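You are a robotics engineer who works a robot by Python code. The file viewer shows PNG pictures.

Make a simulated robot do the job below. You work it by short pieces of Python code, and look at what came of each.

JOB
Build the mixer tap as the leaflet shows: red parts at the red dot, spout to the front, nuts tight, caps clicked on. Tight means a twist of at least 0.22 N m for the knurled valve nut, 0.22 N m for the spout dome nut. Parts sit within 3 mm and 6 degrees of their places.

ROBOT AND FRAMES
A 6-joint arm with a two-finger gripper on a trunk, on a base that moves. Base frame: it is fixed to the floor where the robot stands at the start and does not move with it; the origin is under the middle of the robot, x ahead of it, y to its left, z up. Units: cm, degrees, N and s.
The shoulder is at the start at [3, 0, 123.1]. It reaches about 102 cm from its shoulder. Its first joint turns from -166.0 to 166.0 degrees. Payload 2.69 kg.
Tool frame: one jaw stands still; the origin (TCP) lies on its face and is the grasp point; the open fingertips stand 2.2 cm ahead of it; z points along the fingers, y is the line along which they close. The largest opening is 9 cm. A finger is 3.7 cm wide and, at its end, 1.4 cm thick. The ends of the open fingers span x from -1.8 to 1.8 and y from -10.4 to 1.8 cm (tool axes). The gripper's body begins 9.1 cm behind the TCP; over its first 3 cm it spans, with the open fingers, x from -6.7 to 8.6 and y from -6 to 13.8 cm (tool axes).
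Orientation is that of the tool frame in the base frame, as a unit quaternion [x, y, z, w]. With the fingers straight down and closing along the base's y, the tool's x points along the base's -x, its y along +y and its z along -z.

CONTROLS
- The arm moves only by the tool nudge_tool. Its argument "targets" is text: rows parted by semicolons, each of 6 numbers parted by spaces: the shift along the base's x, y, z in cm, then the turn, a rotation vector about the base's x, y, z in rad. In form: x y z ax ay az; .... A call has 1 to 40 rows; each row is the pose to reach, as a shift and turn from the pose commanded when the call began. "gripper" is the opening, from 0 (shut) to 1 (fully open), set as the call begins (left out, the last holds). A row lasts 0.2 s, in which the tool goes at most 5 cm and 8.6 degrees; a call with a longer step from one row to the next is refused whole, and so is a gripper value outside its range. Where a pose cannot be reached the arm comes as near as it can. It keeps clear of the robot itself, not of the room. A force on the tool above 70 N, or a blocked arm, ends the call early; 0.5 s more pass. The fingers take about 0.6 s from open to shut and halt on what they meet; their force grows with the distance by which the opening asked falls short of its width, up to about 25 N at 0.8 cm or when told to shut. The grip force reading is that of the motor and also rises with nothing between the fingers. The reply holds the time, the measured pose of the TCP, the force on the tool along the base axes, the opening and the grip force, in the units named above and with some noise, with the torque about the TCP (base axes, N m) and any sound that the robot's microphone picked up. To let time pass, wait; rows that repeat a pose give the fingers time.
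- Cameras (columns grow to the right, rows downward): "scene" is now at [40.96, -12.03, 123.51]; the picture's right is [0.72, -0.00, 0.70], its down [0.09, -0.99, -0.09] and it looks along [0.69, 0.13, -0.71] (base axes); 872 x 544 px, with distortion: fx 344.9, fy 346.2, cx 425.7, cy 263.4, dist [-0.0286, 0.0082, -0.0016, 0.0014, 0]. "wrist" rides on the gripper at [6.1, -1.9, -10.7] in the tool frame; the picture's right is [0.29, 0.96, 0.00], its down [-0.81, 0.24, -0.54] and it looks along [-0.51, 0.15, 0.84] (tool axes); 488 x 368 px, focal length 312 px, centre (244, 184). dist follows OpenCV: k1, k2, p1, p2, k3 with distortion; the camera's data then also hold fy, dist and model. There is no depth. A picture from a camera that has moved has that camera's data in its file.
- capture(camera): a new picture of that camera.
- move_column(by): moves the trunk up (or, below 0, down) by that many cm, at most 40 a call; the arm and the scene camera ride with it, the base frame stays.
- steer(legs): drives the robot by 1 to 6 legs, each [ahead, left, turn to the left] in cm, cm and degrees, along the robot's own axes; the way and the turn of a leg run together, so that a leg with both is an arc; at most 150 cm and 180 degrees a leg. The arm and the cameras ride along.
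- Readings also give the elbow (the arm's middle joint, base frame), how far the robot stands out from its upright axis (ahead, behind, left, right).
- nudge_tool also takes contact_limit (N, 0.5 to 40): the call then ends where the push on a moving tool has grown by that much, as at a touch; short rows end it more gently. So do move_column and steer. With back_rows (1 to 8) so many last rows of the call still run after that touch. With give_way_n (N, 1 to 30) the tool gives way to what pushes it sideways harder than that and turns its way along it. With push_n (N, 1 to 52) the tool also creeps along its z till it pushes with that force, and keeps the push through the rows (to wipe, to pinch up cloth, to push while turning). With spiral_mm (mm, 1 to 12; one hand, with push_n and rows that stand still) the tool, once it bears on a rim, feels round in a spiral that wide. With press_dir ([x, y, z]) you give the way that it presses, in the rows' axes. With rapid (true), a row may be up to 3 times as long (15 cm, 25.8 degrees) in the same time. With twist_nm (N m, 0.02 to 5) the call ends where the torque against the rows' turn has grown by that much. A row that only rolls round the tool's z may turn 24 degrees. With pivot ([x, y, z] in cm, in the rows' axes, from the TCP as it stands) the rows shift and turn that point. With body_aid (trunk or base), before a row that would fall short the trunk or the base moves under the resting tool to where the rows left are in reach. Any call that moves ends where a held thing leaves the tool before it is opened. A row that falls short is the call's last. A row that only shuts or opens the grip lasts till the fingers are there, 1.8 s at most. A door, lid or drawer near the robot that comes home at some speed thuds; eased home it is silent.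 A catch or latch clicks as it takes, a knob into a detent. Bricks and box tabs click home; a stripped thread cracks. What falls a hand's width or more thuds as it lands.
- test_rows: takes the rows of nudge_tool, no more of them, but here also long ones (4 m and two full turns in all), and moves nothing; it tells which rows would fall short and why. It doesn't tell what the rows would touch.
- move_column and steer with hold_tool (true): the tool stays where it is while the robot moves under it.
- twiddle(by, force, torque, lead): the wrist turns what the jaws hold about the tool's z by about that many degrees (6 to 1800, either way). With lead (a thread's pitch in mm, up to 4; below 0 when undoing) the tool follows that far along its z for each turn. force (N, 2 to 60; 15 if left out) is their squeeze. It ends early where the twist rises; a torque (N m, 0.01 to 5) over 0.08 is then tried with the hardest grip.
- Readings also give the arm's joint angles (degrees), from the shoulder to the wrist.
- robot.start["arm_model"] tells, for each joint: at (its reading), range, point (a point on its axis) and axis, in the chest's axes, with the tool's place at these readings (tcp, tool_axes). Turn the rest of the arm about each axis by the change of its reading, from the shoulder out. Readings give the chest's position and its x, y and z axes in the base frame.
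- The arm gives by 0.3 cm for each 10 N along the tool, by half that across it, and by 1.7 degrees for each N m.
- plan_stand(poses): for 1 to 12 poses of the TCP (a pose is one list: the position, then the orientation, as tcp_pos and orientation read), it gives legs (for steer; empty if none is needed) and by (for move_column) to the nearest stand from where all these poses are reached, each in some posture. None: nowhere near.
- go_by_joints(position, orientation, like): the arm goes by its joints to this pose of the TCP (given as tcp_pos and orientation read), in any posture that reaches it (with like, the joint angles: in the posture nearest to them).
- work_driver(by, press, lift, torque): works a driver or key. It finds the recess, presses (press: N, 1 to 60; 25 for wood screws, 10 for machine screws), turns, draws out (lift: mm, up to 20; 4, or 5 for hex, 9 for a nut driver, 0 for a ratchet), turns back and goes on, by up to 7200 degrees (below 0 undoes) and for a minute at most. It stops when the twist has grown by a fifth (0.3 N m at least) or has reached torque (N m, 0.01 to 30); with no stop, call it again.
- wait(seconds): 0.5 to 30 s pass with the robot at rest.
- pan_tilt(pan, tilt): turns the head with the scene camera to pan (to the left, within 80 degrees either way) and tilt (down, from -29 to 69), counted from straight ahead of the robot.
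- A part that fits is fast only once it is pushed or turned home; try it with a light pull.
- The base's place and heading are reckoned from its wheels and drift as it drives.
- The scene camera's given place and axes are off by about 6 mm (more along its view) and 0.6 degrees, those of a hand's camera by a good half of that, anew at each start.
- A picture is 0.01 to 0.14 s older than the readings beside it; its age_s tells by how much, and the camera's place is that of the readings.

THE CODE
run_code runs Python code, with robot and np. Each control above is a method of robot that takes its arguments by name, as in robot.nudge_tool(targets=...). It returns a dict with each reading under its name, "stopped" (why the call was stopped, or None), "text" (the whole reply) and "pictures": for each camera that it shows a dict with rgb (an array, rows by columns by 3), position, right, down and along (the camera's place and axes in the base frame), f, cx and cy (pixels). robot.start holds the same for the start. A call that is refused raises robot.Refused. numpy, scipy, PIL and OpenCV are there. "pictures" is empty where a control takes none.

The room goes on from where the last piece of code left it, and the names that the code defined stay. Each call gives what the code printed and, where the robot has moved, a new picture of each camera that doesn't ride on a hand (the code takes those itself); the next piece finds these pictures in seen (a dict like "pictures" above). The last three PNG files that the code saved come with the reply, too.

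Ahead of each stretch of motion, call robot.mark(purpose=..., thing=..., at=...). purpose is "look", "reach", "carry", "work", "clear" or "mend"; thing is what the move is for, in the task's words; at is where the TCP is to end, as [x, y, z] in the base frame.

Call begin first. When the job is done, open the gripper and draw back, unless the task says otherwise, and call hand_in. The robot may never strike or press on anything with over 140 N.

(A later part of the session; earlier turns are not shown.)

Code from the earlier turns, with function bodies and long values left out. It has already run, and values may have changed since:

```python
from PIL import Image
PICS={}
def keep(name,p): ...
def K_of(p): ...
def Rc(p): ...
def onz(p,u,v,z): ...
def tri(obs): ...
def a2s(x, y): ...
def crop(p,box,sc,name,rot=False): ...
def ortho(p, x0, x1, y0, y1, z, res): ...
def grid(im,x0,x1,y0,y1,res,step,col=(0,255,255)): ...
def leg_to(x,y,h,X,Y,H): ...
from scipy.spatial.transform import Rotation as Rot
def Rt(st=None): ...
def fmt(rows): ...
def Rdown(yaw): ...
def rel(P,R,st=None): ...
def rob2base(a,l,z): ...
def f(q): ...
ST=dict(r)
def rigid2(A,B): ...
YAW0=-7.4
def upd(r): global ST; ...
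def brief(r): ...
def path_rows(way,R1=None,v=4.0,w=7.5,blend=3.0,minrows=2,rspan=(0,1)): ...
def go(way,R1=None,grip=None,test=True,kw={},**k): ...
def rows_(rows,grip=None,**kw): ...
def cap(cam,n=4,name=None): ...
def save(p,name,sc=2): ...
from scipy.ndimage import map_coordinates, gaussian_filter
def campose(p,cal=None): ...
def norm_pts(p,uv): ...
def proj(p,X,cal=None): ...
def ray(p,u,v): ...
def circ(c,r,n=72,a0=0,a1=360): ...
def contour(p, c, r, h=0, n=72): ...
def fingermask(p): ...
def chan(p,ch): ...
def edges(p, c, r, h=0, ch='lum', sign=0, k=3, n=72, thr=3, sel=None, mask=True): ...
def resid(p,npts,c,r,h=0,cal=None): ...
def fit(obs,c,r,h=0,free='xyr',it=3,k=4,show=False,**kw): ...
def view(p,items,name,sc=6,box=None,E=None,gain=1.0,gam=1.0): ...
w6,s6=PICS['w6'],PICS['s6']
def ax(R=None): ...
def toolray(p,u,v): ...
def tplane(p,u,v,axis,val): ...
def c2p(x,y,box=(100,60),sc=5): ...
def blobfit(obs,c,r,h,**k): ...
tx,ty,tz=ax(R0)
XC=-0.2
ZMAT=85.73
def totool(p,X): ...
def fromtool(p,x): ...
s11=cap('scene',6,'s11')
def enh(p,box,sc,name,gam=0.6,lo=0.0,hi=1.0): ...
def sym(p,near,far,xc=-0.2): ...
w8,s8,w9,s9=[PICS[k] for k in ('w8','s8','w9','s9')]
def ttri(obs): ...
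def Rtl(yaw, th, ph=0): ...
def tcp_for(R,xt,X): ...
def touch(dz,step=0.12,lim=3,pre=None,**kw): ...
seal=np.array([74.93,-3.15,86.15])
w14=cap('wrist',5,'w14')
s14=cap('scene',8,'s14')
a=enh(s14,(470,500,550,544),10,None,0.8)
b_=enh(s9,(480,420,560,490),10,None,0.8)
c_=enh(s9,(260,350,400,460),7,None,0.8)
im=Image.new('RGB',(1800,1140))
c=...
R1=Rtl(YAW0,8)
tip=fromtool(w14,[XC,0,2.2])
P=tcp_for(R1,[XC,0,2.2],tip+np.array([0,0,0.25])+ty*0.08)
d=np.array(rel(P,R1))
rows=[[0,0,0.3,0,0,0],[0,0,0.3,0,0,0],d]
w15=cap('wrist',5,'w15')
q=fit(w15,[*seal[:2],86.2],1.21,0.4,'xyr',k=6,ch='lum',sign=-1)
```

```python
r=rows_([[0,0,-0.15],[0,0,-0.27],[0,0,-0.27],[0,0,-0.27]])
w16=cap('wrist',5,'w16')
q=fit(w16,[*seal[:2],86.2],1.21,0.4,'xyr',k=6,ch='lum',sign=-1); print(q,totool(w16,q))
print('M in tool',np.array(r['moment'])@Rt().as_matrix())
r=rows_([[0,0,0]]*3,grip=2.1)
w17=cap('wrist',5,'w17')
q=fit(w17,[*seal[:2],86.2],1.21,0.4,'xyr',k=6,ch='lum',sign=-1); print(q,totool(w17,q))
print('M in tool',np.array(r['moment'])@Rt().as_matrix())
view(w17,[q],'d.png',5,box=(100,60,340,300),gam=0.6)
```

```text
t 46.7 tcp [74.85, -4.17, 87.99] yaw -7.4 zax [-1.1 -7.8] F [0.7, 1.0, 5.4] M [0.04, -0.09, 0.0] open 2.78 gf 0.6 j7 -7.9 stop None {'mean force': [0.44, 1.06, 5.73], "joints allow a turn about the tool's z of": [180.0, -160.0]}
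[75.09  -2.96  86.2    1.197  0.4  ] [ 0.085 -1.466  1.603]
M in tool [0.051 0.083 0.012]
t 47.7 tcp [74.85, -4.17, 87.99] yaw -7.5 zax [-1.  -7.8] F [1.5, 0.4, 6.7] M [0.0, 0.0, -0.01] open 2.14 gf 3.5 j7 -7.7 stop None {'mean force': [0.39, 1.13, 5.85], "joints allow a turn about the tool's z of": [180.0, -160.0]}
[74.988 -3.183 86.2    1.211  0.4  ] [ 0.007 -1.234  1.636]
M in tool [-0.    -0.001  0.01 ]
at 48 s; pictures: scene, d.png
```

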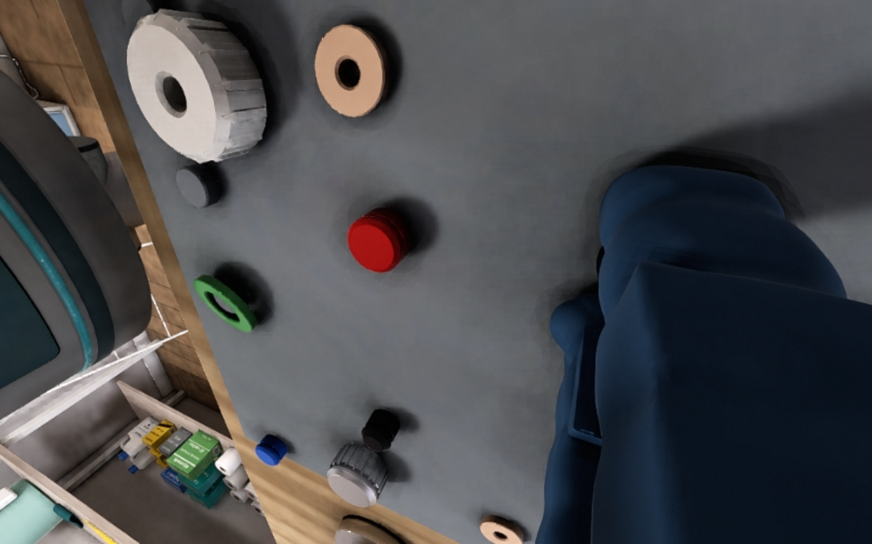

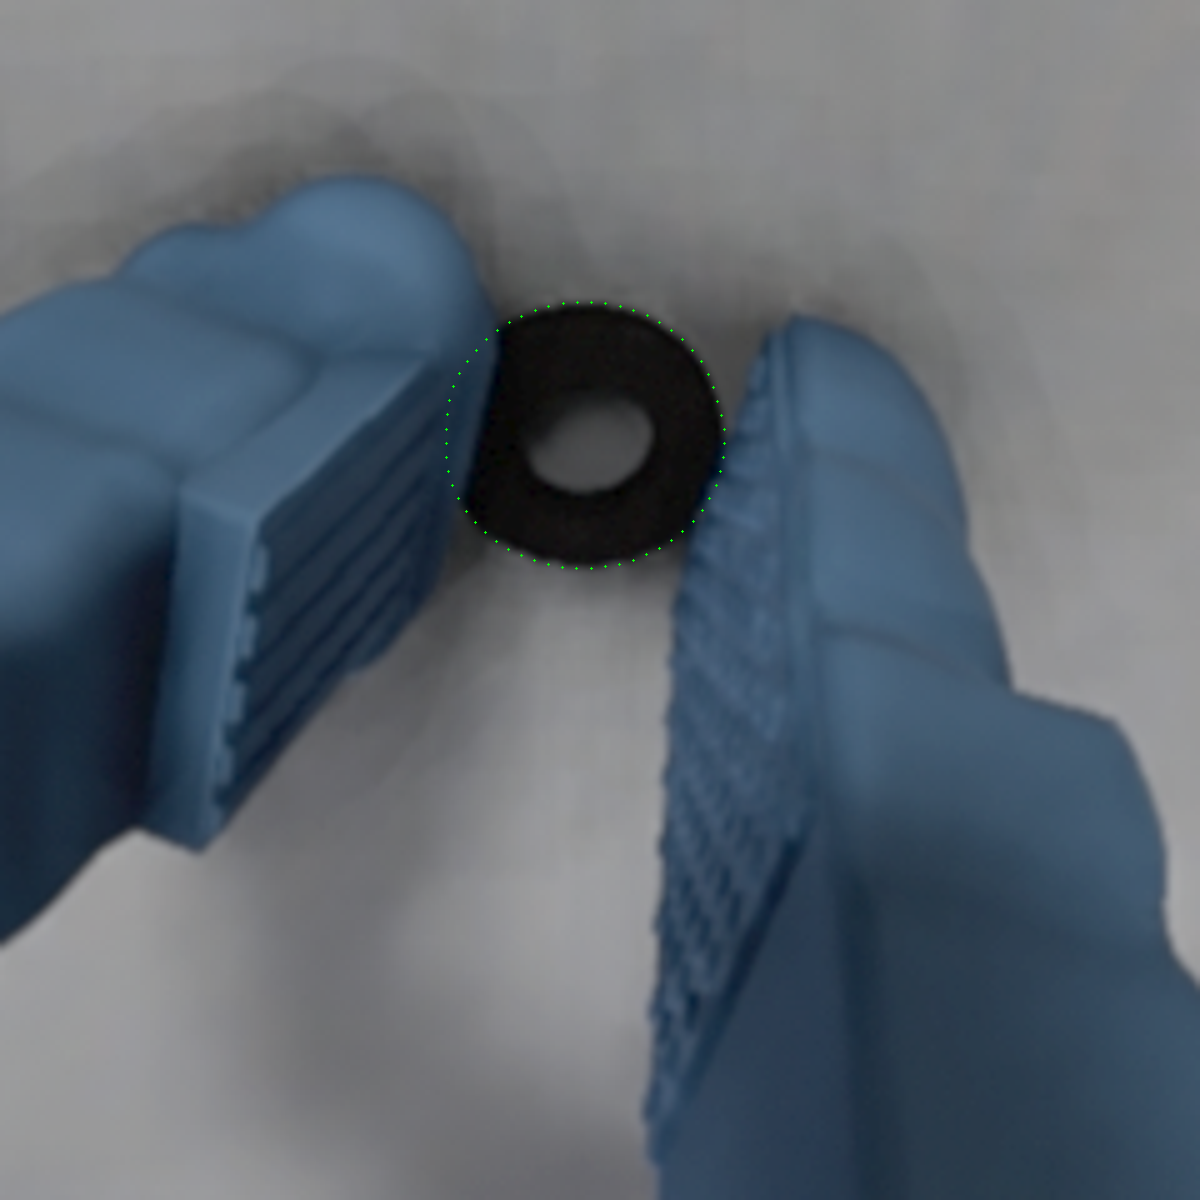

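```python
robot.mark(purpose='carry',thing='black seal',at=list(np.array(ST['tcp_pos'])+[0,0,1.5]))
r=rows_([[0,0,0.2],[0,0,0.5],[0,0,1.0],[0,0,1.6]])
w18=cap('wrist',5,'w18')
view(w18,[np.r_[fromtool(w18,[0.007,-1.234,1.636]),1.21,0.4]],'d.png',5,box=(100,60,340,300),gam=0.6);
```

```text
t 48.9 tcp [74.78, -4.38, 88.32] yaw -7.6 zax [-1.  -7.7] F [0.5, -0.4, 0.6] M [0.01, -0.02, 0.01] open 2.08 gf 0.1 j7 -7.2 stop stopped in row 4: the held thing left the tool; the commanded pose is now the measured one {"joints allow a turn about the tool's z of": [180.0, -160.0], 'stopped in row 4': 'the held thing left the tool; the commanded pose is now the measured one'}
at 49 s; pictures: scene, d.png
```

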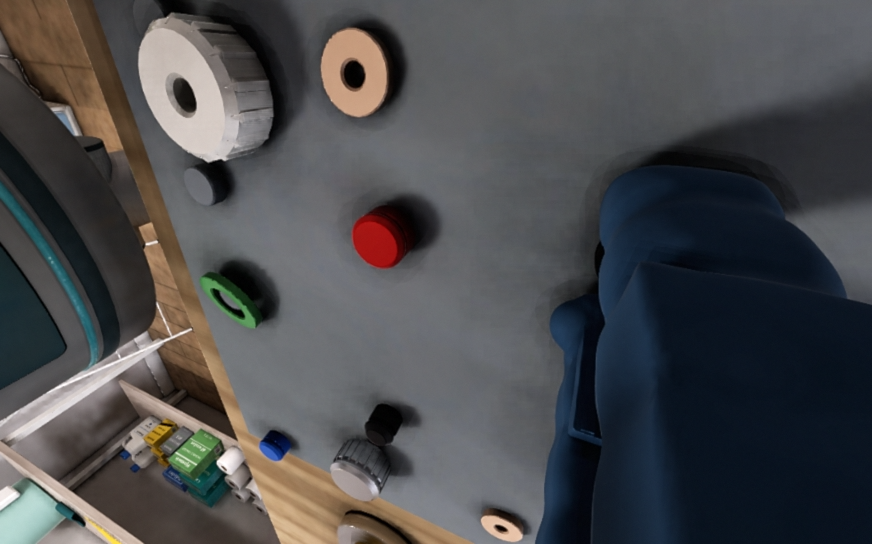

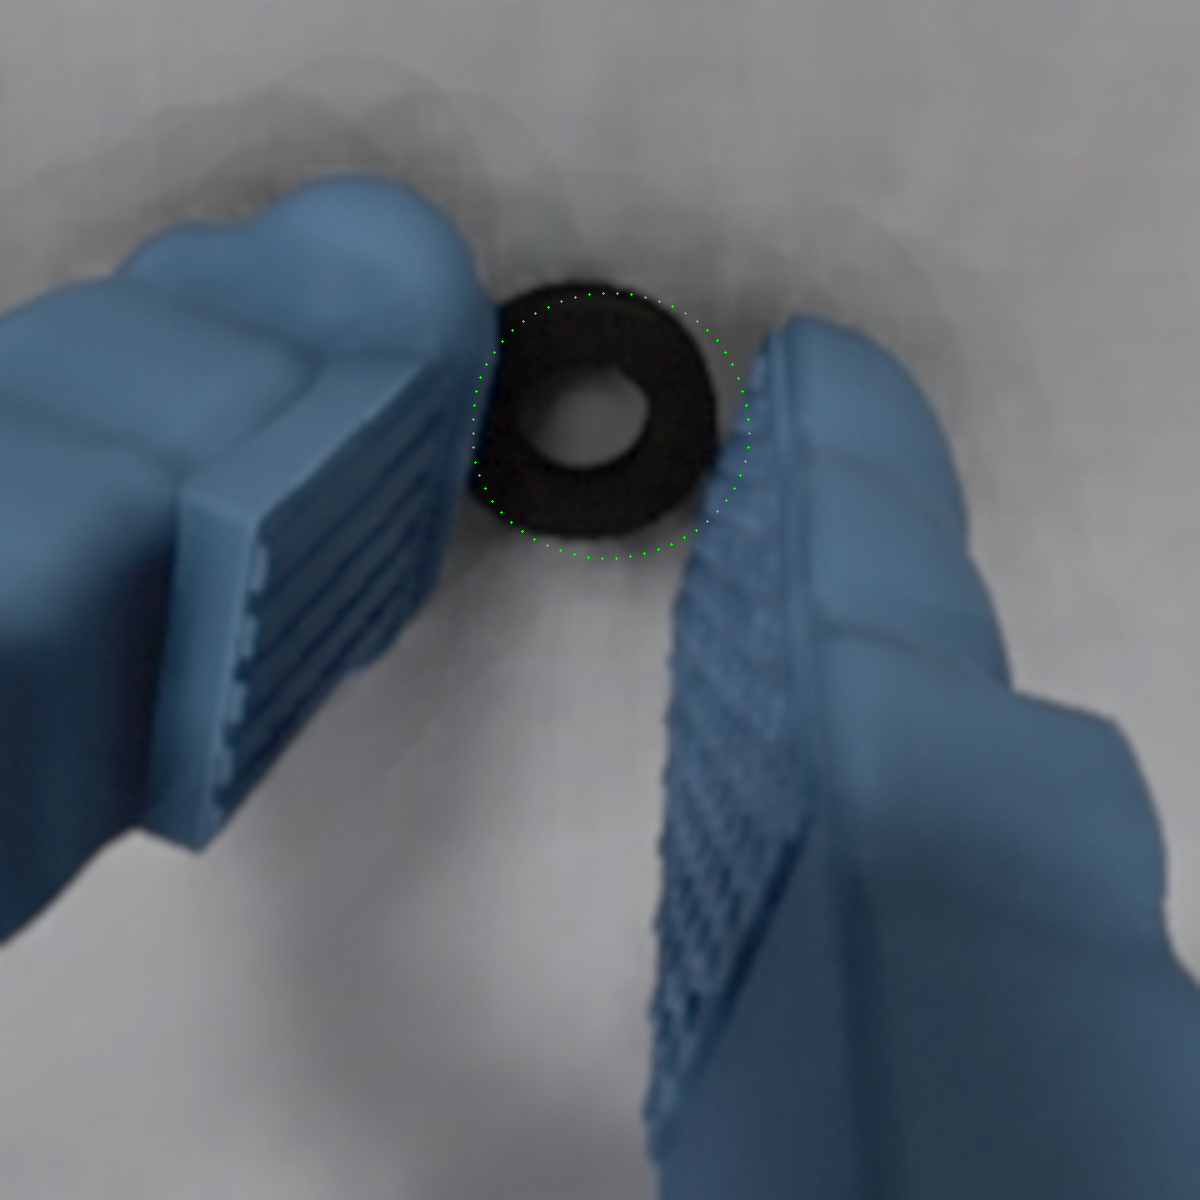

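```python
s0,s1,s3,s5,s6=[PICS[k] for k in ('s0','s1','s3','s5','s6')]
ims=[enh(s5,(270,0,400,70),7,None,0.8),enh(s1,(240,230,330,300),7,None,0.8),enh(s0,(215,455,275,505),9,None,0.8),enh(s3,(450,245,520,300),9,None,0.8),enh(w6,(300,60,400,160),6,None,0.8),enh(s6,(100,220,220,280),7,None,0.8)]
im=Image.new('RGB',(1800,1500)); 
for i,xy in zip(ims,[(0,0),(920,0),(0,500),(560,500),(1200,500),(0,1050)]): im.paste(i,xy)
im.save('c.png')
```

```text
at 49 s; pictures: c.png
```

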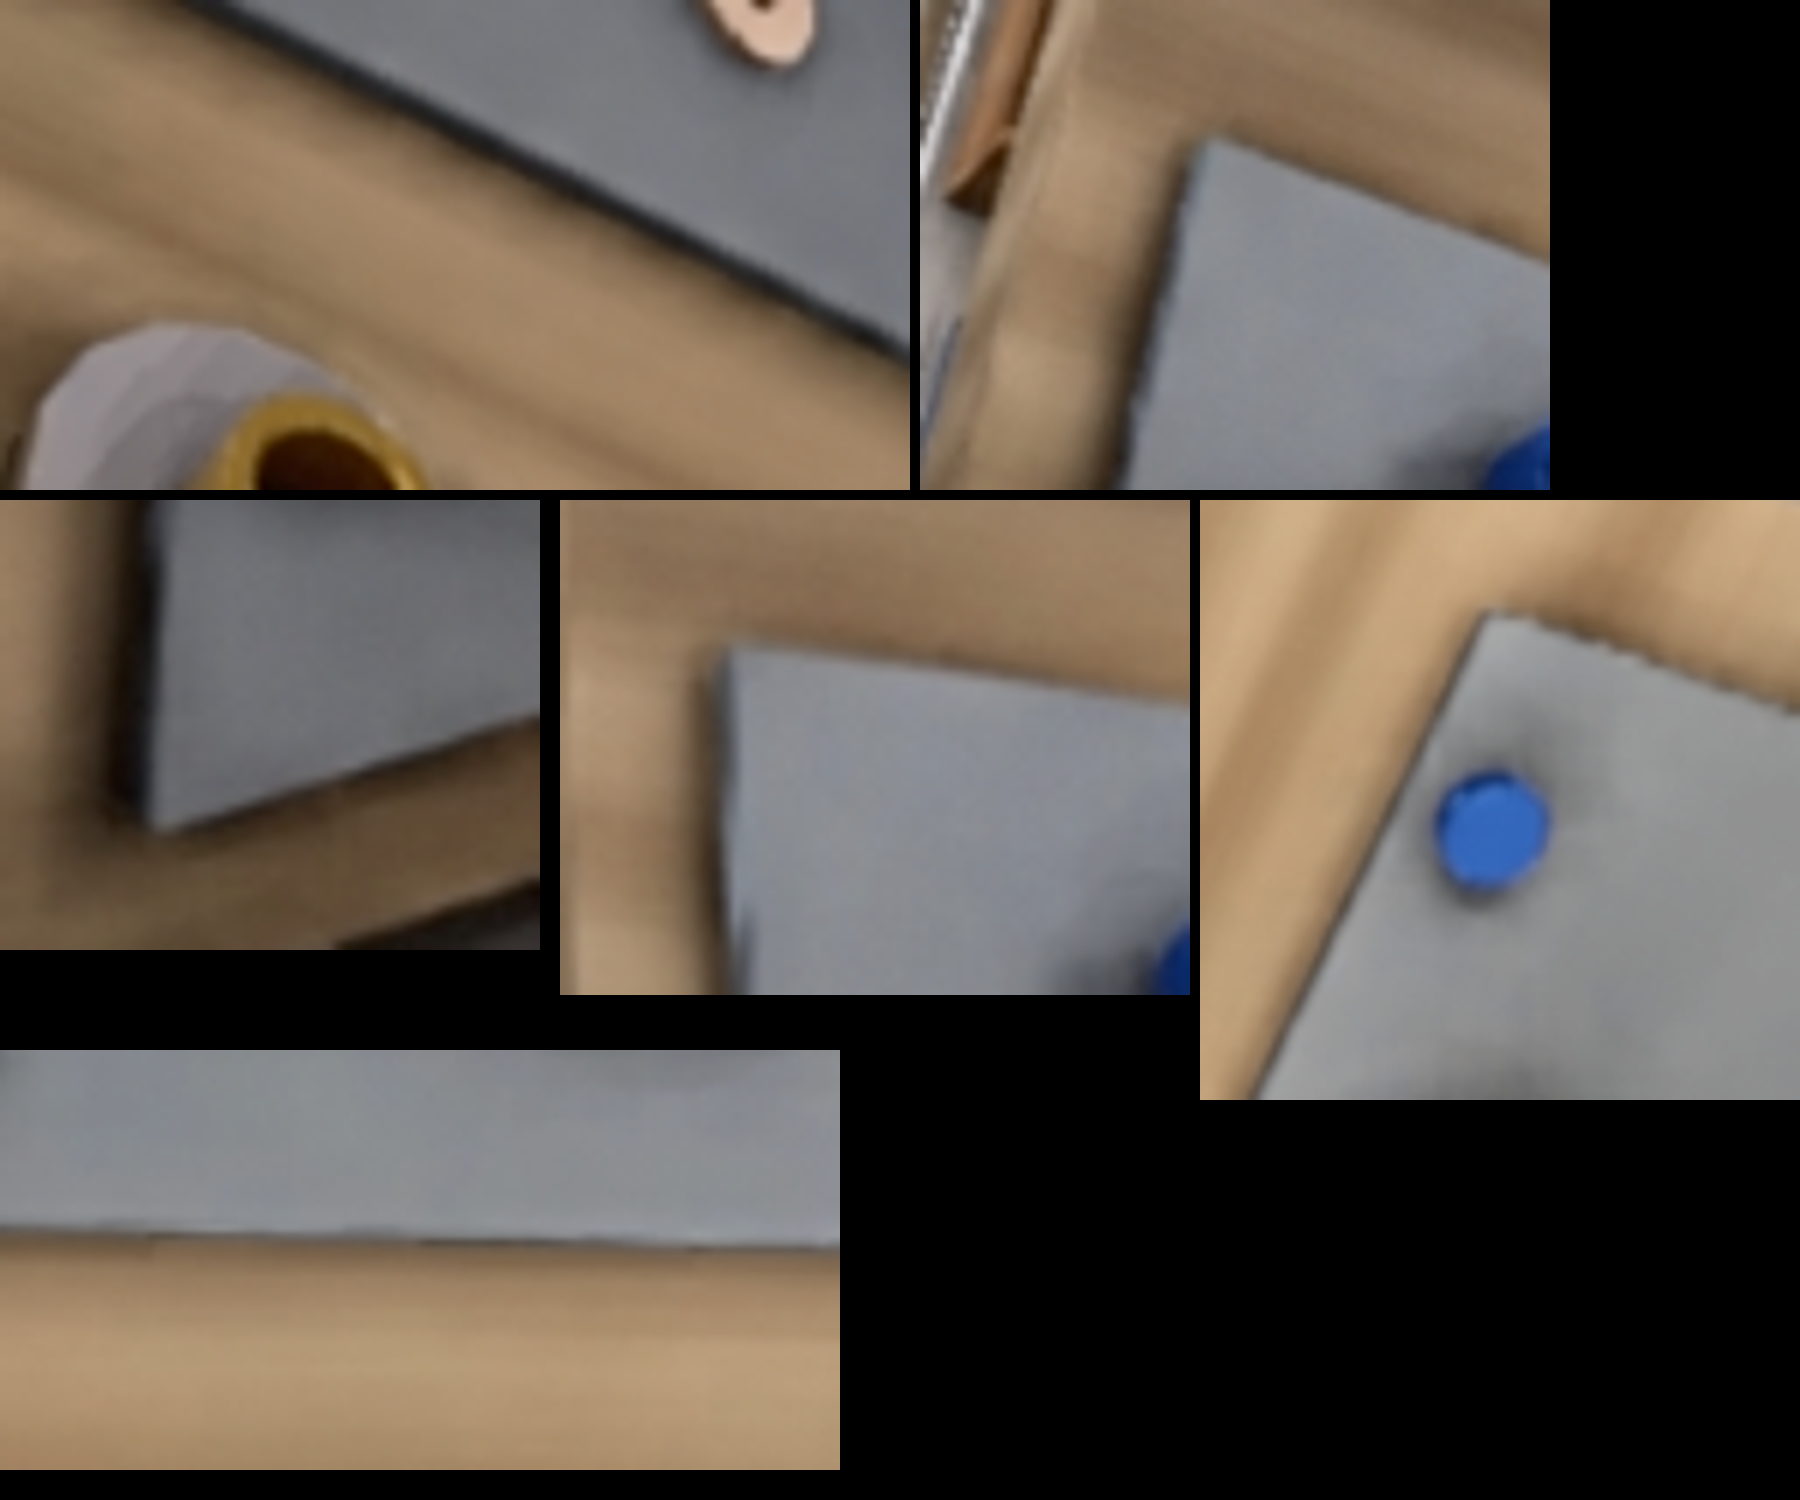

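```python
def camkey(p): return p['cam'] if p['cam']=='wrist' else 'scene%d'%round(p['head'][0])
CAL={'wrist':np.zeros(6),'scene-42':np.zeros(6),'scene22':np.zeros(6)}
def campose(p,cal=None):
    c=(cal or CAL).get(camkey(p),np.zeros(6)); R=Rc(p)
    o=np.array(p['position'],float)+R@c[3:]; R=R@Rot.from_rotvec(c[:3]).as_matrix()
    if 'adj' in p: o=o+p['adj'][3:]; R=Rot.from_rotvec(p['adj'][:3]).as_matrix()@R
    return o,R
print({k:(v.get('head'),v.get('cam')) for k,v in PICS.items() if 'cam' in v and v['cam']=='scene'})
FE={'seal':([74.95,-3.14,86.13,1.21,0.4],'lum',-1),'washA':([78.8,15.8,86.1,1.2,0],'rb',1),'washB':([84.4,-9,86.1,1.2,0],'rb',1),
'capR':([83.7,-3.1,86.9,0.85,1.2],'red',1),'capB':([96.4,16.1,86.9,0.85,1.2],'blue',1),'rdot':([92.97,31.57,86.3,0.35,0],'red',1),'bdot':([94.3,39.5,86.3,0.35,0],'blue',1),
'nutB':([76.2,-16,87.7,2.25,2.0],'yel',1),'nutA':([48.0,-12.3,87.7,2.25,2.0],'yel',1),'knob':([85.7,8.8,87.2,0.7,1.4],'lum',-1),'sockR':([89.9,28.15,88.7,1.3,0],'r',-1),'sockB':([92.55,43.7,88.7,1.3,0],'r',-1)}
def visible(p,c,m=8):
    o,R=campose(p); cc=(np.array(c[:3])-o)@R
    if cc[2]<3 or np.hypot(cc[0],cc[1])/cc[2]>1.5: return False
    uv=proj(p,c[:3])[0]; H,W=p['rgb'].shape[:2]
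    return m<uv[0]<W-m and m<uv[1]<H-m and not fingermask(p)[int(uv[1]),int(uv[0])]
OBS=[]
VS=['w6','s6','s7','w8','s8','w9','s9','w10','s11','s14']
for vn in VS:
    p=PICS[vn]
    for fn,(q,ch,sg) in FE.items():
        if fn=='seal' and vn in('s9','s11','s14'): continue
        if fn.startswith('sock') and vn not in ('w6','s6'): continue
        if fn.endswith('dot') and vn not in ('w6','s6'): continue
        if not visible(p,q): continue
        try:
            qq=fit(p,q[:3],q[3],q[4],'xy',it=3,k=7,ch=ch,sign=sg); qq=fit(p,qq[:3],q[3],q[4],'xyr',it=2,k=3,ch=ch,sign=sg)
        except Exception as e: print(vn,fn,'fail'); continue
        print(vn,fn,qq,round(fit.rms,2),fit.n)
        if fit.n>35 and fit.rms<0.45 and abs(qq[3]-q[3])<0.2: OBS.append((vn,fn,norm_pts(p,fit.E[0])))
```

```text
{'s6': ([-42.0, 0.0], 'scene'), 's7': ([-42.0, 0.0], 'scene'), 's8': ([21.9, 38.1], 'scene'), 's9': ([21.9, 38.1], 'scene'), 's11': ([21.9, 38.1], 'scene'), 's14': ([21.9, 38.1], 'scene')}
w6 seal [74.618 -2.935 86.13   1.131  0.4  ] 0.11 72
w6 washB [83.542 -8.764 86.1    1.347  0.   ] 0.32 72
w6 capR [83.256 -3.267 86.9    0.909  1.2  ] 0.18 72
w6 capB [96.209 15.947 86.9    0.971  1.2  ] 0.25 72
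w6 rdot [92.951 31.7   86.3    0.373  0.   ] 0.03 72
w6 bdot [94.389 39.553 86.3    0.385  0.   ] 0.03 72
w6 nutA [ 47.467 -12.157  87.7     1.892   2.   ] 0.47 71
w6 knob [85.217  8.534 87.2    0.77   1.4  ] 0.22 72
w6 sockB [92.5   43.753 88.7    1.286  0.   ] 0.23 72
s6 seal [75.329 -3.243 86.13   1.219  0.4  ] 0.08 72
s6 washA [78.852 15.186 86.1    1.28   0.   ] 0.18 72
s6 capB [96.599 15.887 86.9    1.055  1.2  ] 0.16 72
s6 rdot [93.038 31.487 86.3    0.419  0.   ] 0.03 72
s6 bdot [94.342 39.344 86.3    0.423  0.   ] 0.07 72
s6 nutA [ 48.66  -12.808  87.7     2.      2.   ] 0.41 64
s6 knob [85.658  8.264 87.2    0.857  1.4  ] 0.15 67
s6 sockR [89.89  28.146 88.7    1.342  0.   ] 0.15 72
s7 nutA [ 48.524 -12.878  87.7     2.106   2.   ] 0.31 52
w8 seal [74.977 -3.107 86.13   1.208  0.4  ] 0.08 72
w8 nutB [ 76.176 -16.099  87.7     2.185   2.   ] 0.1 45
s8 seal [75.016 -3.614 86.13   1.195  0.4  ] 0.19 28
s8 washA [78.922 14.998 86.1    1.276  0.   ] 0.21 57
s8 washB [84.415 -9.046 86.1    1.253  0.   ] 0.08 58
s8 capR [84.015 -3.342 86.9    0.892  1.2  ] 0.38 47
s8 capB [96.637 15.617 86.9    1.022  1.2  ] 0.3 72
s8 knob [85.638  7.875 87.2    0.847  1.4  ] 0.24 70
w9 seal [74.926 -3.159 86.13   1.219  0.4  ] 0.07 72
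s9 washA [78.943 15.102 86.1    1.255  0.   ] 0.33 72
s9 washB [84.471 -8.979 86.1    1.244  0.   ] 0.16 72
s9 capR [83.985 -3.422 86.9    1.002  1.2  ] 0.26 45
s9 capB [96.623 15.645 86.9    1.036  1.2  ] 0.24 72
s9 knob [85.766  8.495 87.2    0.756  1.4  ] 0.48 35
w10 seal [74.881 -3.137 86.13   1.219  0.4  ] 0.14 63
s11 washA [78.943 15.025 86.1    1.272  0.   ] 0.37 72
s11 washB [84.453 -8.966 86.1    1.239  0.   ] 0.25 72
s11 capR [83.866 -3.364 86.9    0.909  1.2  ] 0.35 37
s11 capB [96.561 15.572 86.9    1.038  1.2  ] 0.28 68
s11 knob [85.6    7.89  87.2    0.853  1.4  ] 0.29 67
s14 washB [84.422 -8.996 86.1    1.239  0.   ] 0.17 72
s14 capR [84.009 -3.229 86.9    0.803  1.2  ] 0.58 40
s14 capB [96.49  15.505 86.9    1.032  1.2  ] 0.25 71
s14 knob [85.656  8.354 87.2    0.732  1.4  ] 0.35 36
at 49 s; pictures: none, as the robot has not moved
```

```python
c=robot.capture(camera='wrist'); print({k:v for k,v in c.items() if k not in('pictures',)})
A=[];B=[]
for k,p in PICS.items():
    if p.get('cam')=='wrist':
        Rm=Rot.from_quat(p['quat']).as_matrix(); A.append((p['position']-p['tcp'])@Rm); B.append(Rot.from_matrix(Rm.T@Rc(p)))
A=np.array(A); print(A)
MT=np.median(A,0); MR=Rot.concatenate(B).mean(); print(MT,MR.as_matrix(),[round(np.degrees((b*MR.inv()).magnitude()),2) for b in B])
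```

```text
{'stopped': None, 'text': 'taken', 'taken': ''}
[[  6.007  -1.935 -10.671]
 [  6.152  -1.882 -10.66 ]
 [  6.163  -1.882 -10.647]
 [  6.105  -1.891 -10.702]
 [  6.102  -1.903 -10.765]
 [  6.186  -1.873 -10.645]
 [  5.987  -1.881 -10.854]
 [  6.157  -1.89  -10.743]
 [  5.949  -1.895 -10.668]
 [  6.148  -1.906 -10.58 ]
 [  6.148  -1.926 -10.574]
 [  6.156  -1.837 -10.639]
 [  6.039  -2.073 -10.765]]
[  6.148  -1.891 -10.668] [[ 0.288 -0.808 -0.514]
 [ 0.958  0.243  0.155]
 [ 0.    -0.536  0.844]] [np.float64(0.2), np.float64(0.13), np.float64(0.16), np.float64(0.11), np.float64(0.1), np.float64(0.08), np.float64(0.04), np.float64(0.12), np.float64(0.09), np.float64(0.11), np.float64(0.08), np.float64(0.13), np.float64(0.14)]
at 49 s; pictures: none, as the robot has not moved
```

```python
MT=np.array([6.12,-1.89,-10.68])
CAL['wrist'][3:]=MR.inv().apply([0.2,0,0]); XC=0.0
def settool(p):
    R=Rot.from_matrix(Rc(p))*MR.inv(); p['quat']=R.as_quat(); p['tcp']=p['position']-R.apply(MT)
for p in PICS.values():
    if p.get('cam')=='wrist': settool(p)
NP=[20]
def W(n=4,sync=True):
    NP[0]+=1; p=cap('wrist',n); settool(p); p['name']='w%d'%NP[0]; PICS[p['name']]=p
    if sync: ST['tcp_pos']=[float(v) for v in np.round(p['tcp'],3)]; ST['orientation']=list(p['quat'])
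    return p
def S(n=3):
    p=cap('scene',n); p['name']='s%d'%NP[0]; PICS[p['name']]=p; return p
U,V=tx,-ty
def uv(X): return np.array([np.dot(X[:3],U),np.dot(X[:3],V),X[2]])
def xy(u,v,z): return u*U+v*V+np.array([0,0,z])
w=W()
q=fit(w,[75.15,-3.2,86.13],1.21,0.4,'xy',k=6,ch='lum',sign=-1); print(q,uv(q),totool(w,q),fit.rms,'tip',fromtool(w,[0,0,2.2]))
u0,v0,_=uv(q)
def poses2rows(poses): return [rel(P,R) for P,R in poses]
def pushpose(c,yaw,zt,th=5,gap=1.24):
    R=Rtl(yaw,th); yy=ax(Rdown(yaw))[1]; return tcp_for(R,[0,0,2.2],[*(c+yy*gap)[:2],zt]),R
ZT=ZMAT+0.14
poses=[pushpose(q[:3],YAW0,ZMAT+0.3,7,1.4),pushpose(q[:3],YAW0,ZT,5,1.38)]
L=11.5; du=80.4-u0
for s in np.linspace(0,1,13)[1:]:
    c=xy(u0+du*(3*s*s-2*s**3),v0+L*s,0); a=np.degrees(np.arctan2(du*(6*s-6*s*s),L))
    poses.append(pushpose(c,YAW0-a,ZT))
for v in np.linspace(v0+L,25.5,7)[1:]: poses.append(pushpose(xy(80.4,v,0),YAW0,ZT))
rows=np.array(poses2rows(poses)); print(np.degrees(np.linalg.norm(np.diff(rows[:,3:],axis=0),axis=1)).round(1))
print(robot.test_rows(targets=fmt(rows))['text'])
```

```text
[75.034 -3.204 86.13   1.21   0.4  ] [74.821  6.487 86.13 ] [ 0.183 -1.332  2.097] 0.2973731436161273 tip [74.679 -4.502 86.211]
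[ 2.  12.5  9.5  6.6  4.3  2.4  0.8  0.8  2.4  4.3  6.6  9.5 12.5  0.   0.   0.   0.   0.   0. ]
every row is in reach
at 49 s; pictures: scene
```

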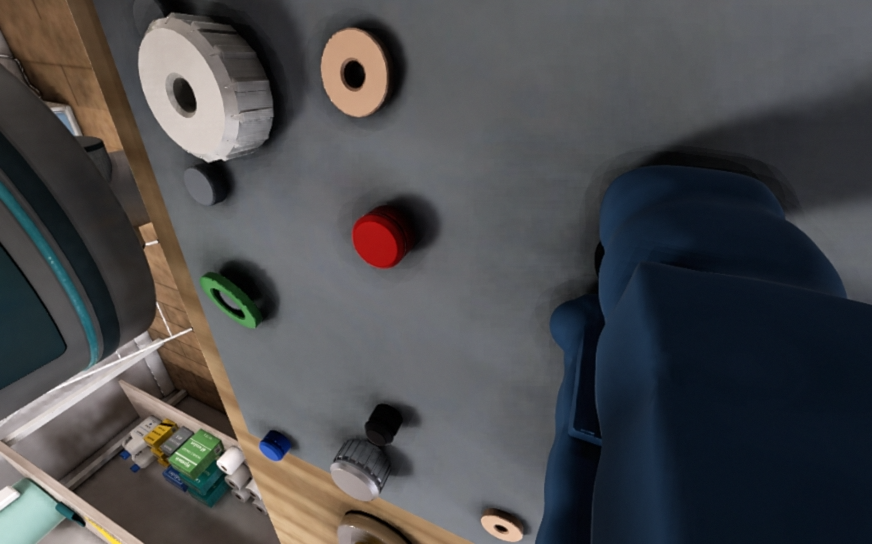

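```python
for k in ('w10','w13','w15','w16','w17'): print(k,fromtool(PICS[k],[0,0,2.2]))
OB={'washA':(76.3,25.4,1.25),'knob':(83.9,19.45,0.85),'dome':(85.4,24.8,1.6),'shrB':(71.7,17.4,2.4),'capR':(83.7,7.7,1.0)}
def clearance(poses,op,OB):
    out={}
    pts=np.array([[x,y,1.5] for x in np.linspace(-2,2,9) for y in list(np.linspace(0,1.8,4))+list(np.linspace(-op-1.6,-op,4))])
    for P,R in poses:
        X=P+R.apply(pts); a=np.c_[X@U,X@V]
        for n,(u,v,r_) in OB.items(): out[n]=min(out.get(n,99),round(float(np.hypot(a[:,0]-u,a[:,1]-v).min()-r_),2))
    return out
ZT=ZMAT+0.16
poses=[pushpose(q[:3],YAW0,ZMAT+0.35,7,1.4),pushpose(q[:3],YAW0,ZT,5,1.38)]
L=9.5; UL=80.25; du=UL-u0
for s in (0.5-0.5*np.cos(np.linspace(0,np.pi,19)))[1:]:
    c=xy(u0+du*(3*s*s-2*s**3),v0+L*s,0); a=np.degrees(np.arctan2(du*(6*s-6*s*s),L))
    poses.append(pushpose(c,YAW0-a,ZT))
for dv in (0.5,1.3,2.4,3.8,5.3,6.8,8.1,9.0,9.5): poses.append(pushpose(xy(UL,v0+L+dv,0),YAW0,ZT))
rows=np.array(poses2rows(poses)); print(np.degrees(np.linalg.norm(np.diff(rows[:,3:],axis=0),axis=1)).round(1))
cl=clearance(poses,2.9,OB); print(cl)
assert min(cl.values())>0.4
robot.mark(purpose='carry',thing='black seal (slid to the mat edge for a grip)',at=list(poses[-1][0]))
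r=rows_(rows,grip=2.9)
w=W(); s=S()
save(w,'d.png')
```

```text
w10 [74.909 -4.591 85.82 ]
w13 [74.855 -4.424 85.939]
w15 [74.855 -4.47  85.697]
w16 [74.848 -4.467 85.699]
w17 [74.817 -4.521 85.787]
[2.  1.5 4.2 6.4 7.4 7.2 6.  4.4 2.6 0.9 0.9 2.6 4.4 6.  7.2 7.4 6.4 4.2 1.5 0.  0.  0.  0.  0.  0.  0.  0.  0. ]
{'washA': 0.71, 'knob': 0.65, 'dome': 1.56, 'shrB': 3.8, 'capR': 3.6}
t 55.7 tcp [82.85, 13.9, 87.98] yaw -7.7 zax [-0.6 -5.2] F [-0.9, -0.2, -0.4] M [-0.02, -0.01, 0.02] open 2.88 gf 0.0 j7 -24.9 stop None {"joints allow a turn about the tool's z of": [190.0, -150.0]}
at 56 s; pictures: scene, d.png
```

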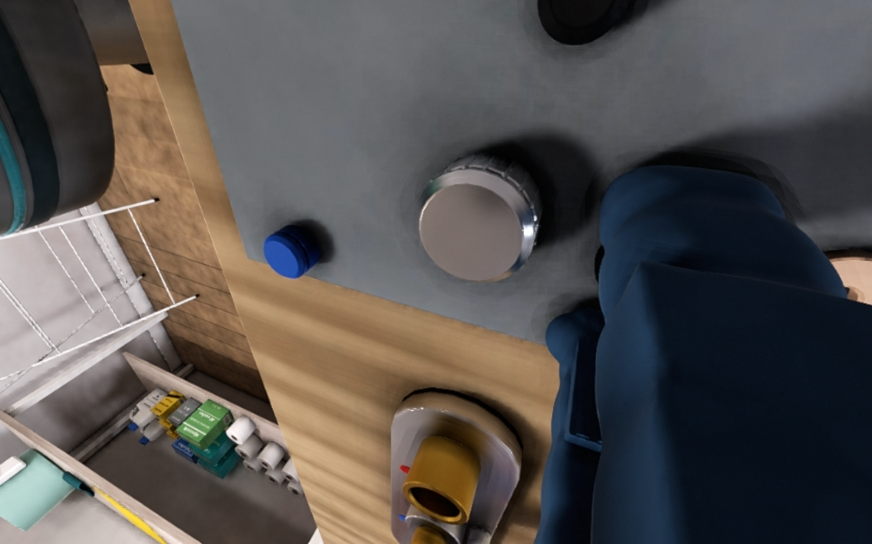

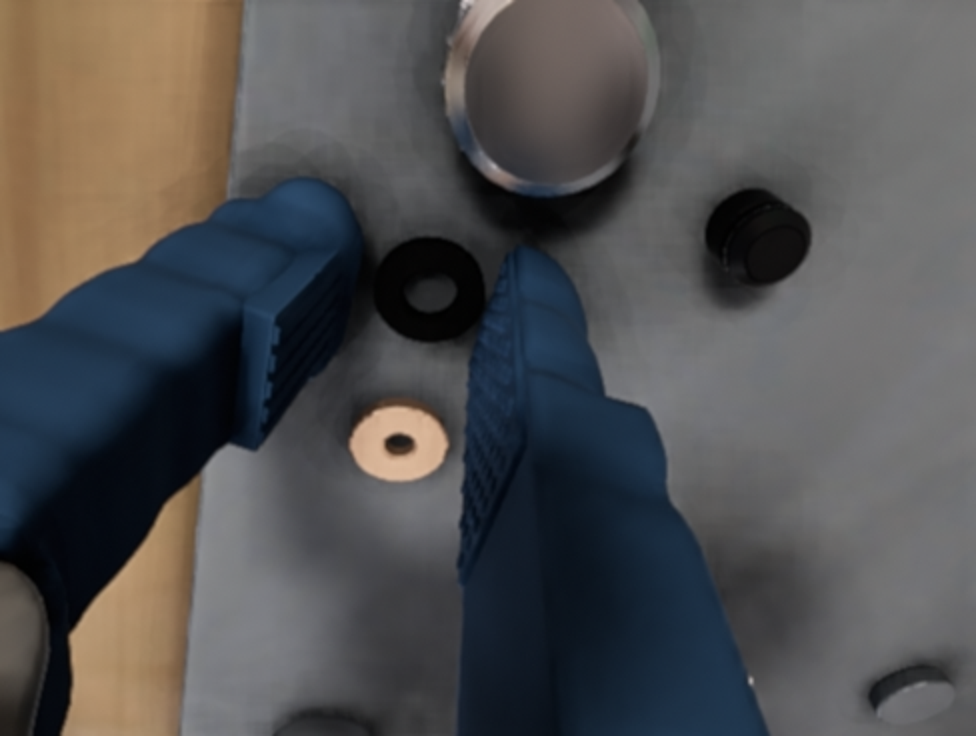

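```python
q=fit(w,onz(w,214.5,145,85.95)+[0,0,0.18],1.21,0.4,'xyr',k=5,ch='lum',sign=-1); print(q,uv(q),totool(w,q),fit.rms,'tip',fromtool(w,[0,0,2.2]))
qa=fit(w,onz(w,199.5,221,86.1),1.2,0,'xyr',k=5,ch='lum',sign=1); print('washA',qa,uv(qa),fit.rms)
def matedge(p,rowsv,u0_,u1_):
    I=gaussian_filter(chan(p,'rb'),0.7); out=[]
    for v in rowsv:
        g=-np.gradient(I[v,u0_:u1_]); i=np.argmax(g); ww=np.clip(g-0.5*g[i],0,None); ww[:max(i-3,0)]=0; ww[i+4:]=0
        out.append(uv(onz(p,u0_+(ww*np.arange(len(g))).sum()/ww.sum(),v,ZMAT)))
    return np.array(out)
e=matedge(w,[5,30,60,85,250,290,330,360],80,135); print(e)
VE=np.polyval(np.polyfit(e[:,0],e[:,1],1),uv(q)[0]); print('edge v',VE)
```

```text
[83.141 15.086 86.13   1.219  0.4  ] [80.506 25.668 86.13 ] [ 0.167 -1.396  1.83 ] 0.1223354616873238 tip [82.785 13.698 85.883]
washA [78.742 15.413 86.1    1.245  0.   ] [76.101 25.426 86.1  ] 0.16069389734640244
[[84.898 30.063 85.73 ]
 [84.074 30.079 85.73 ]
 [82.999 30.097 85.73 ]
 [82.02  30.112 85.73 ]
 [72.688 30.277 85.73 ]
 [69.234 30.33  85.73 ]
 [64.986 30.406 85.73 ]
 [61.101 30.468 85.73 ]]
edge v 30.13913626060277
at 56 s; pictures: none, as the robot has not moved
```

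```python
TH=14.5
def tippose(u,v,z,th,yaw=YAW0):
    R=Rtl(yaw,th); return tcp_for(R,[0,0,2.2],xy(u,v,z)),R
tipuv=uv(fromtool(w,[0,0,2.2])); us=uv(q)[0]-0.05
vt=VE-1.21+0.5-1.3
poses=[]
for f,th in ((0.15,5),(0.4,5),(0.65,6),(0.85,9),(0.96,12.5),(1,TH)):
    poses.append(tippose(tipuv[0]+(us-tipuv[0])*f,tipuv[1]+(vt-tipuv[1])*f,ZMAT+0.12,th))
r=rows_(poses2rows(poses))
w=W(); s=S()
q=fit(w,xy(us,vt+1.3,86.13),1.21,0.4,'xyr',k=6,ch='lum',sign=-1); print(q,uv(q),totool(w,q),fit.rms,'tip',uv(fromtool(w,[0,0,2.2])))
view(w,[q],'d.png',5,box=(100,60,340,300),gam=0.6);
```

```text
t 57.4 tcp [83.49, 17.99, 87.98] yaw -7.2 zax [ -2.  -14.2] F [0.1, 0.1, 0.5] M [-0.01, -0.03, -0.01] open 2.88 gf 0.1 j7 -48.7 stop None {"joints allow a turn about the tool's z of": [220.0, -120.0]}
[83.95  18.826 86.13   1.209  0.4  ] [80.826 29.481 86.13 ] [ 0.279 -1.306  1.641] 0.0901673056927431 tip [80.552 28.076 85.915]
at 57 s; pictures: scene, d.png
```

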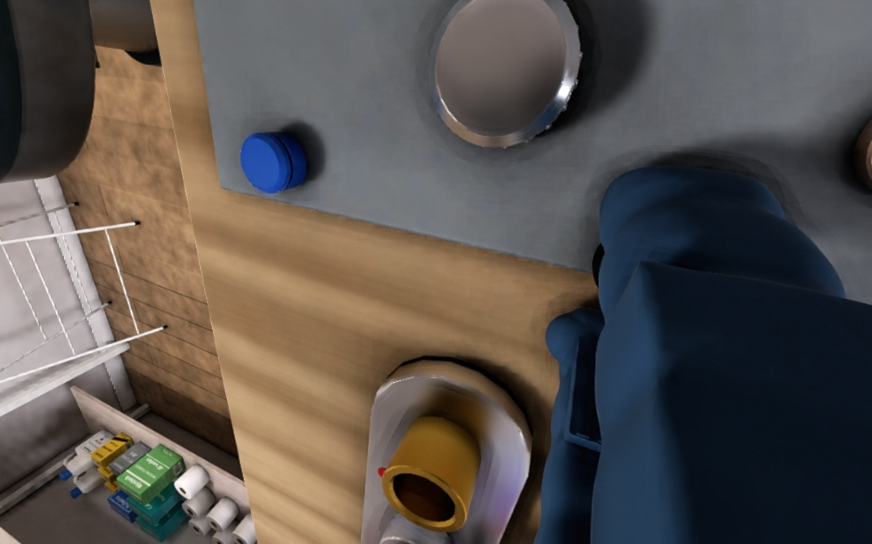

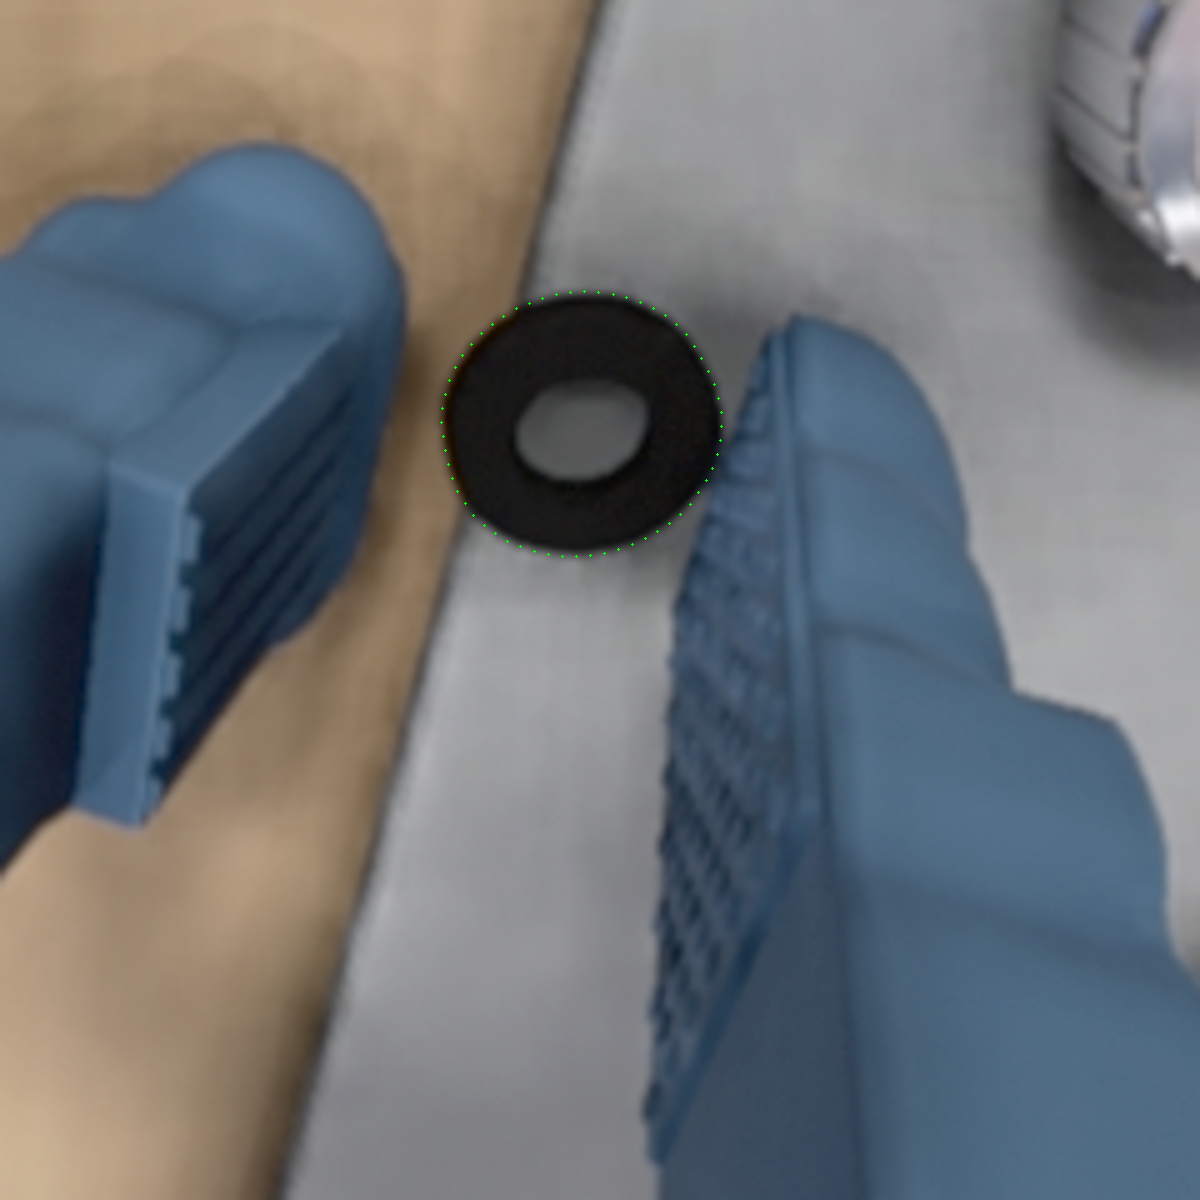

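```python
robot.mark(purpose='reach',thing='black seal',at=list(np.array(ST['tcp_pos'])-[0,0,0.15]))
r=touch(0.35,0.06,2.5)
r=rows_([[0,0,0]]*2,grip=2.05)
w=W()
q=fit(w,q[:3],1.21,0.4,'xyr',k=6,ch='lum',sign=-1); print(q,uv(q),totool(w,q),fit.rms,'tip',uv(fromtool(w,[0,0,2.2])))
view(w,[q],'d.png',5,box=(100,60,340,300),gam=0.6);
```

```text
t 58.4 tcp [83.44, 17.91, 87.95] yaw -7.2 zax [ -2.  -14.1] F [0.1, 0.2, 1.0] M [-0.03, -0.02, -0.01] open 2.88 gf 0.1 j7 -48.8 stop stopped in row 3: the force on the tool changed by as much as was asked; the commanded pose now lies on the row's line, as far along as the tool got {"joints allow a turn about the tool's z of": [220.0, -120.0], 'stopped in row 3': "the force on the tool changed by as much as was asked; the commanded pose now lies on the row's line, as far along as the tool got"}
t 59.3 tcp [83.39, 17.91, 87.94] yaw -7.2 zax [ -1.9 -14.1] F [0.9, 0.9, 1.2] M [0.03, -0.06, 0.02] open 2.28 gf 7.4 j7 -48.4 stop None {'mean force': [-0.2, 0.32, 0.55], "joints allow a turn about the tool's z of": [220.0, -120.0]}
[83.741 18.705 86.13   1.216  0.4  ] [80.635 29.335 86.13 ] [ 0.179 -1.238  1.555] 0.09987035052518771 tip [80.461 27.975 85.815]
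at 59 s; pictures: scene, d.png
```

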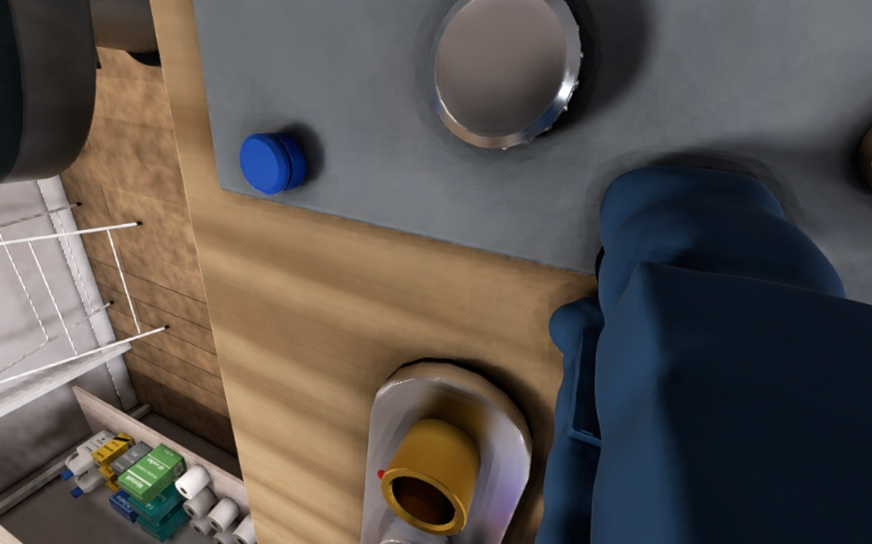

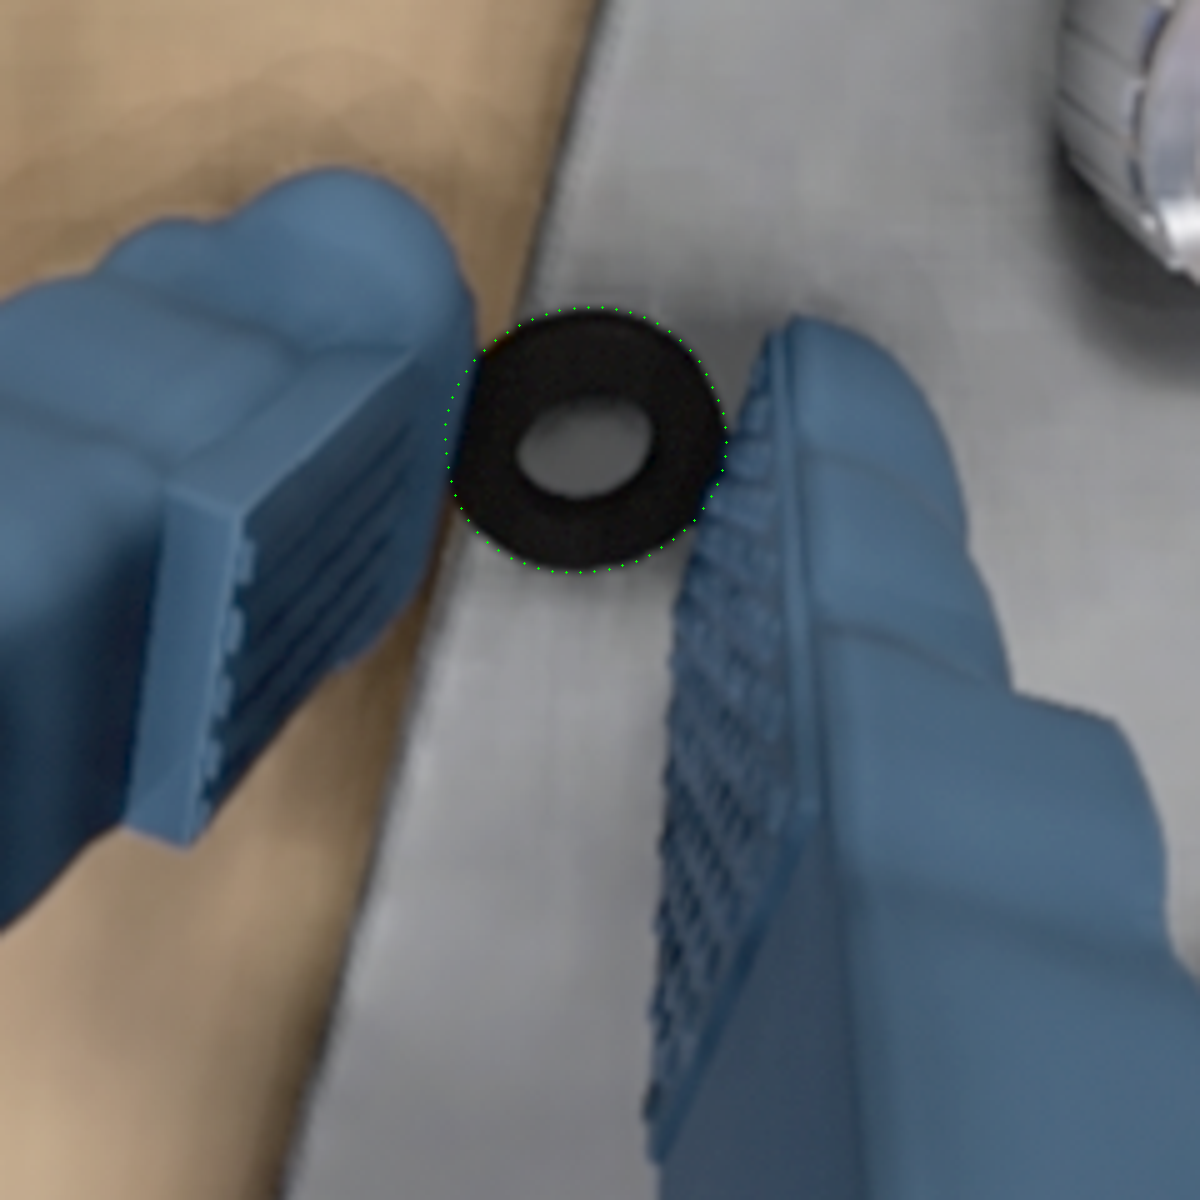

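```python
HELD=dict(c=totool(w,q),r=1.21,h=0.4,n=Rt().inv().apply([0,0,1]))
sockR=np.array([90.0,28.35,88.7])
R1=Rtl(YAW0-12,TH)
P=tcp_for(R1,HELD['c'],sockR+[0,0,2.6])
P0=np.array(ST['tcp_pos'])
robot.mark(purpose='carry',thing='black seal',at=list(P-[0,0,2]))
go([P0+[0,0,P[2]-P0[2]+0.3],P],R1,v=2.5,blend=4,rspan=(0.2,1))
w=W(); s=S()
save(w,'d.png')
```

```text
t 61.4 tcp [89.67, 27.78, 93.1] yaw -19.4 zax [ -4.7 -13.8] F [0.5, 1.0, -0.6] M [0.02, 0.05, 0.0] open 2.28 gf 6.4 j7 -45.8 stop None {"joints allow a turn about the tool's z of": [220.0, -120.0]}
at 61 s; pictures: scene, d.png
```

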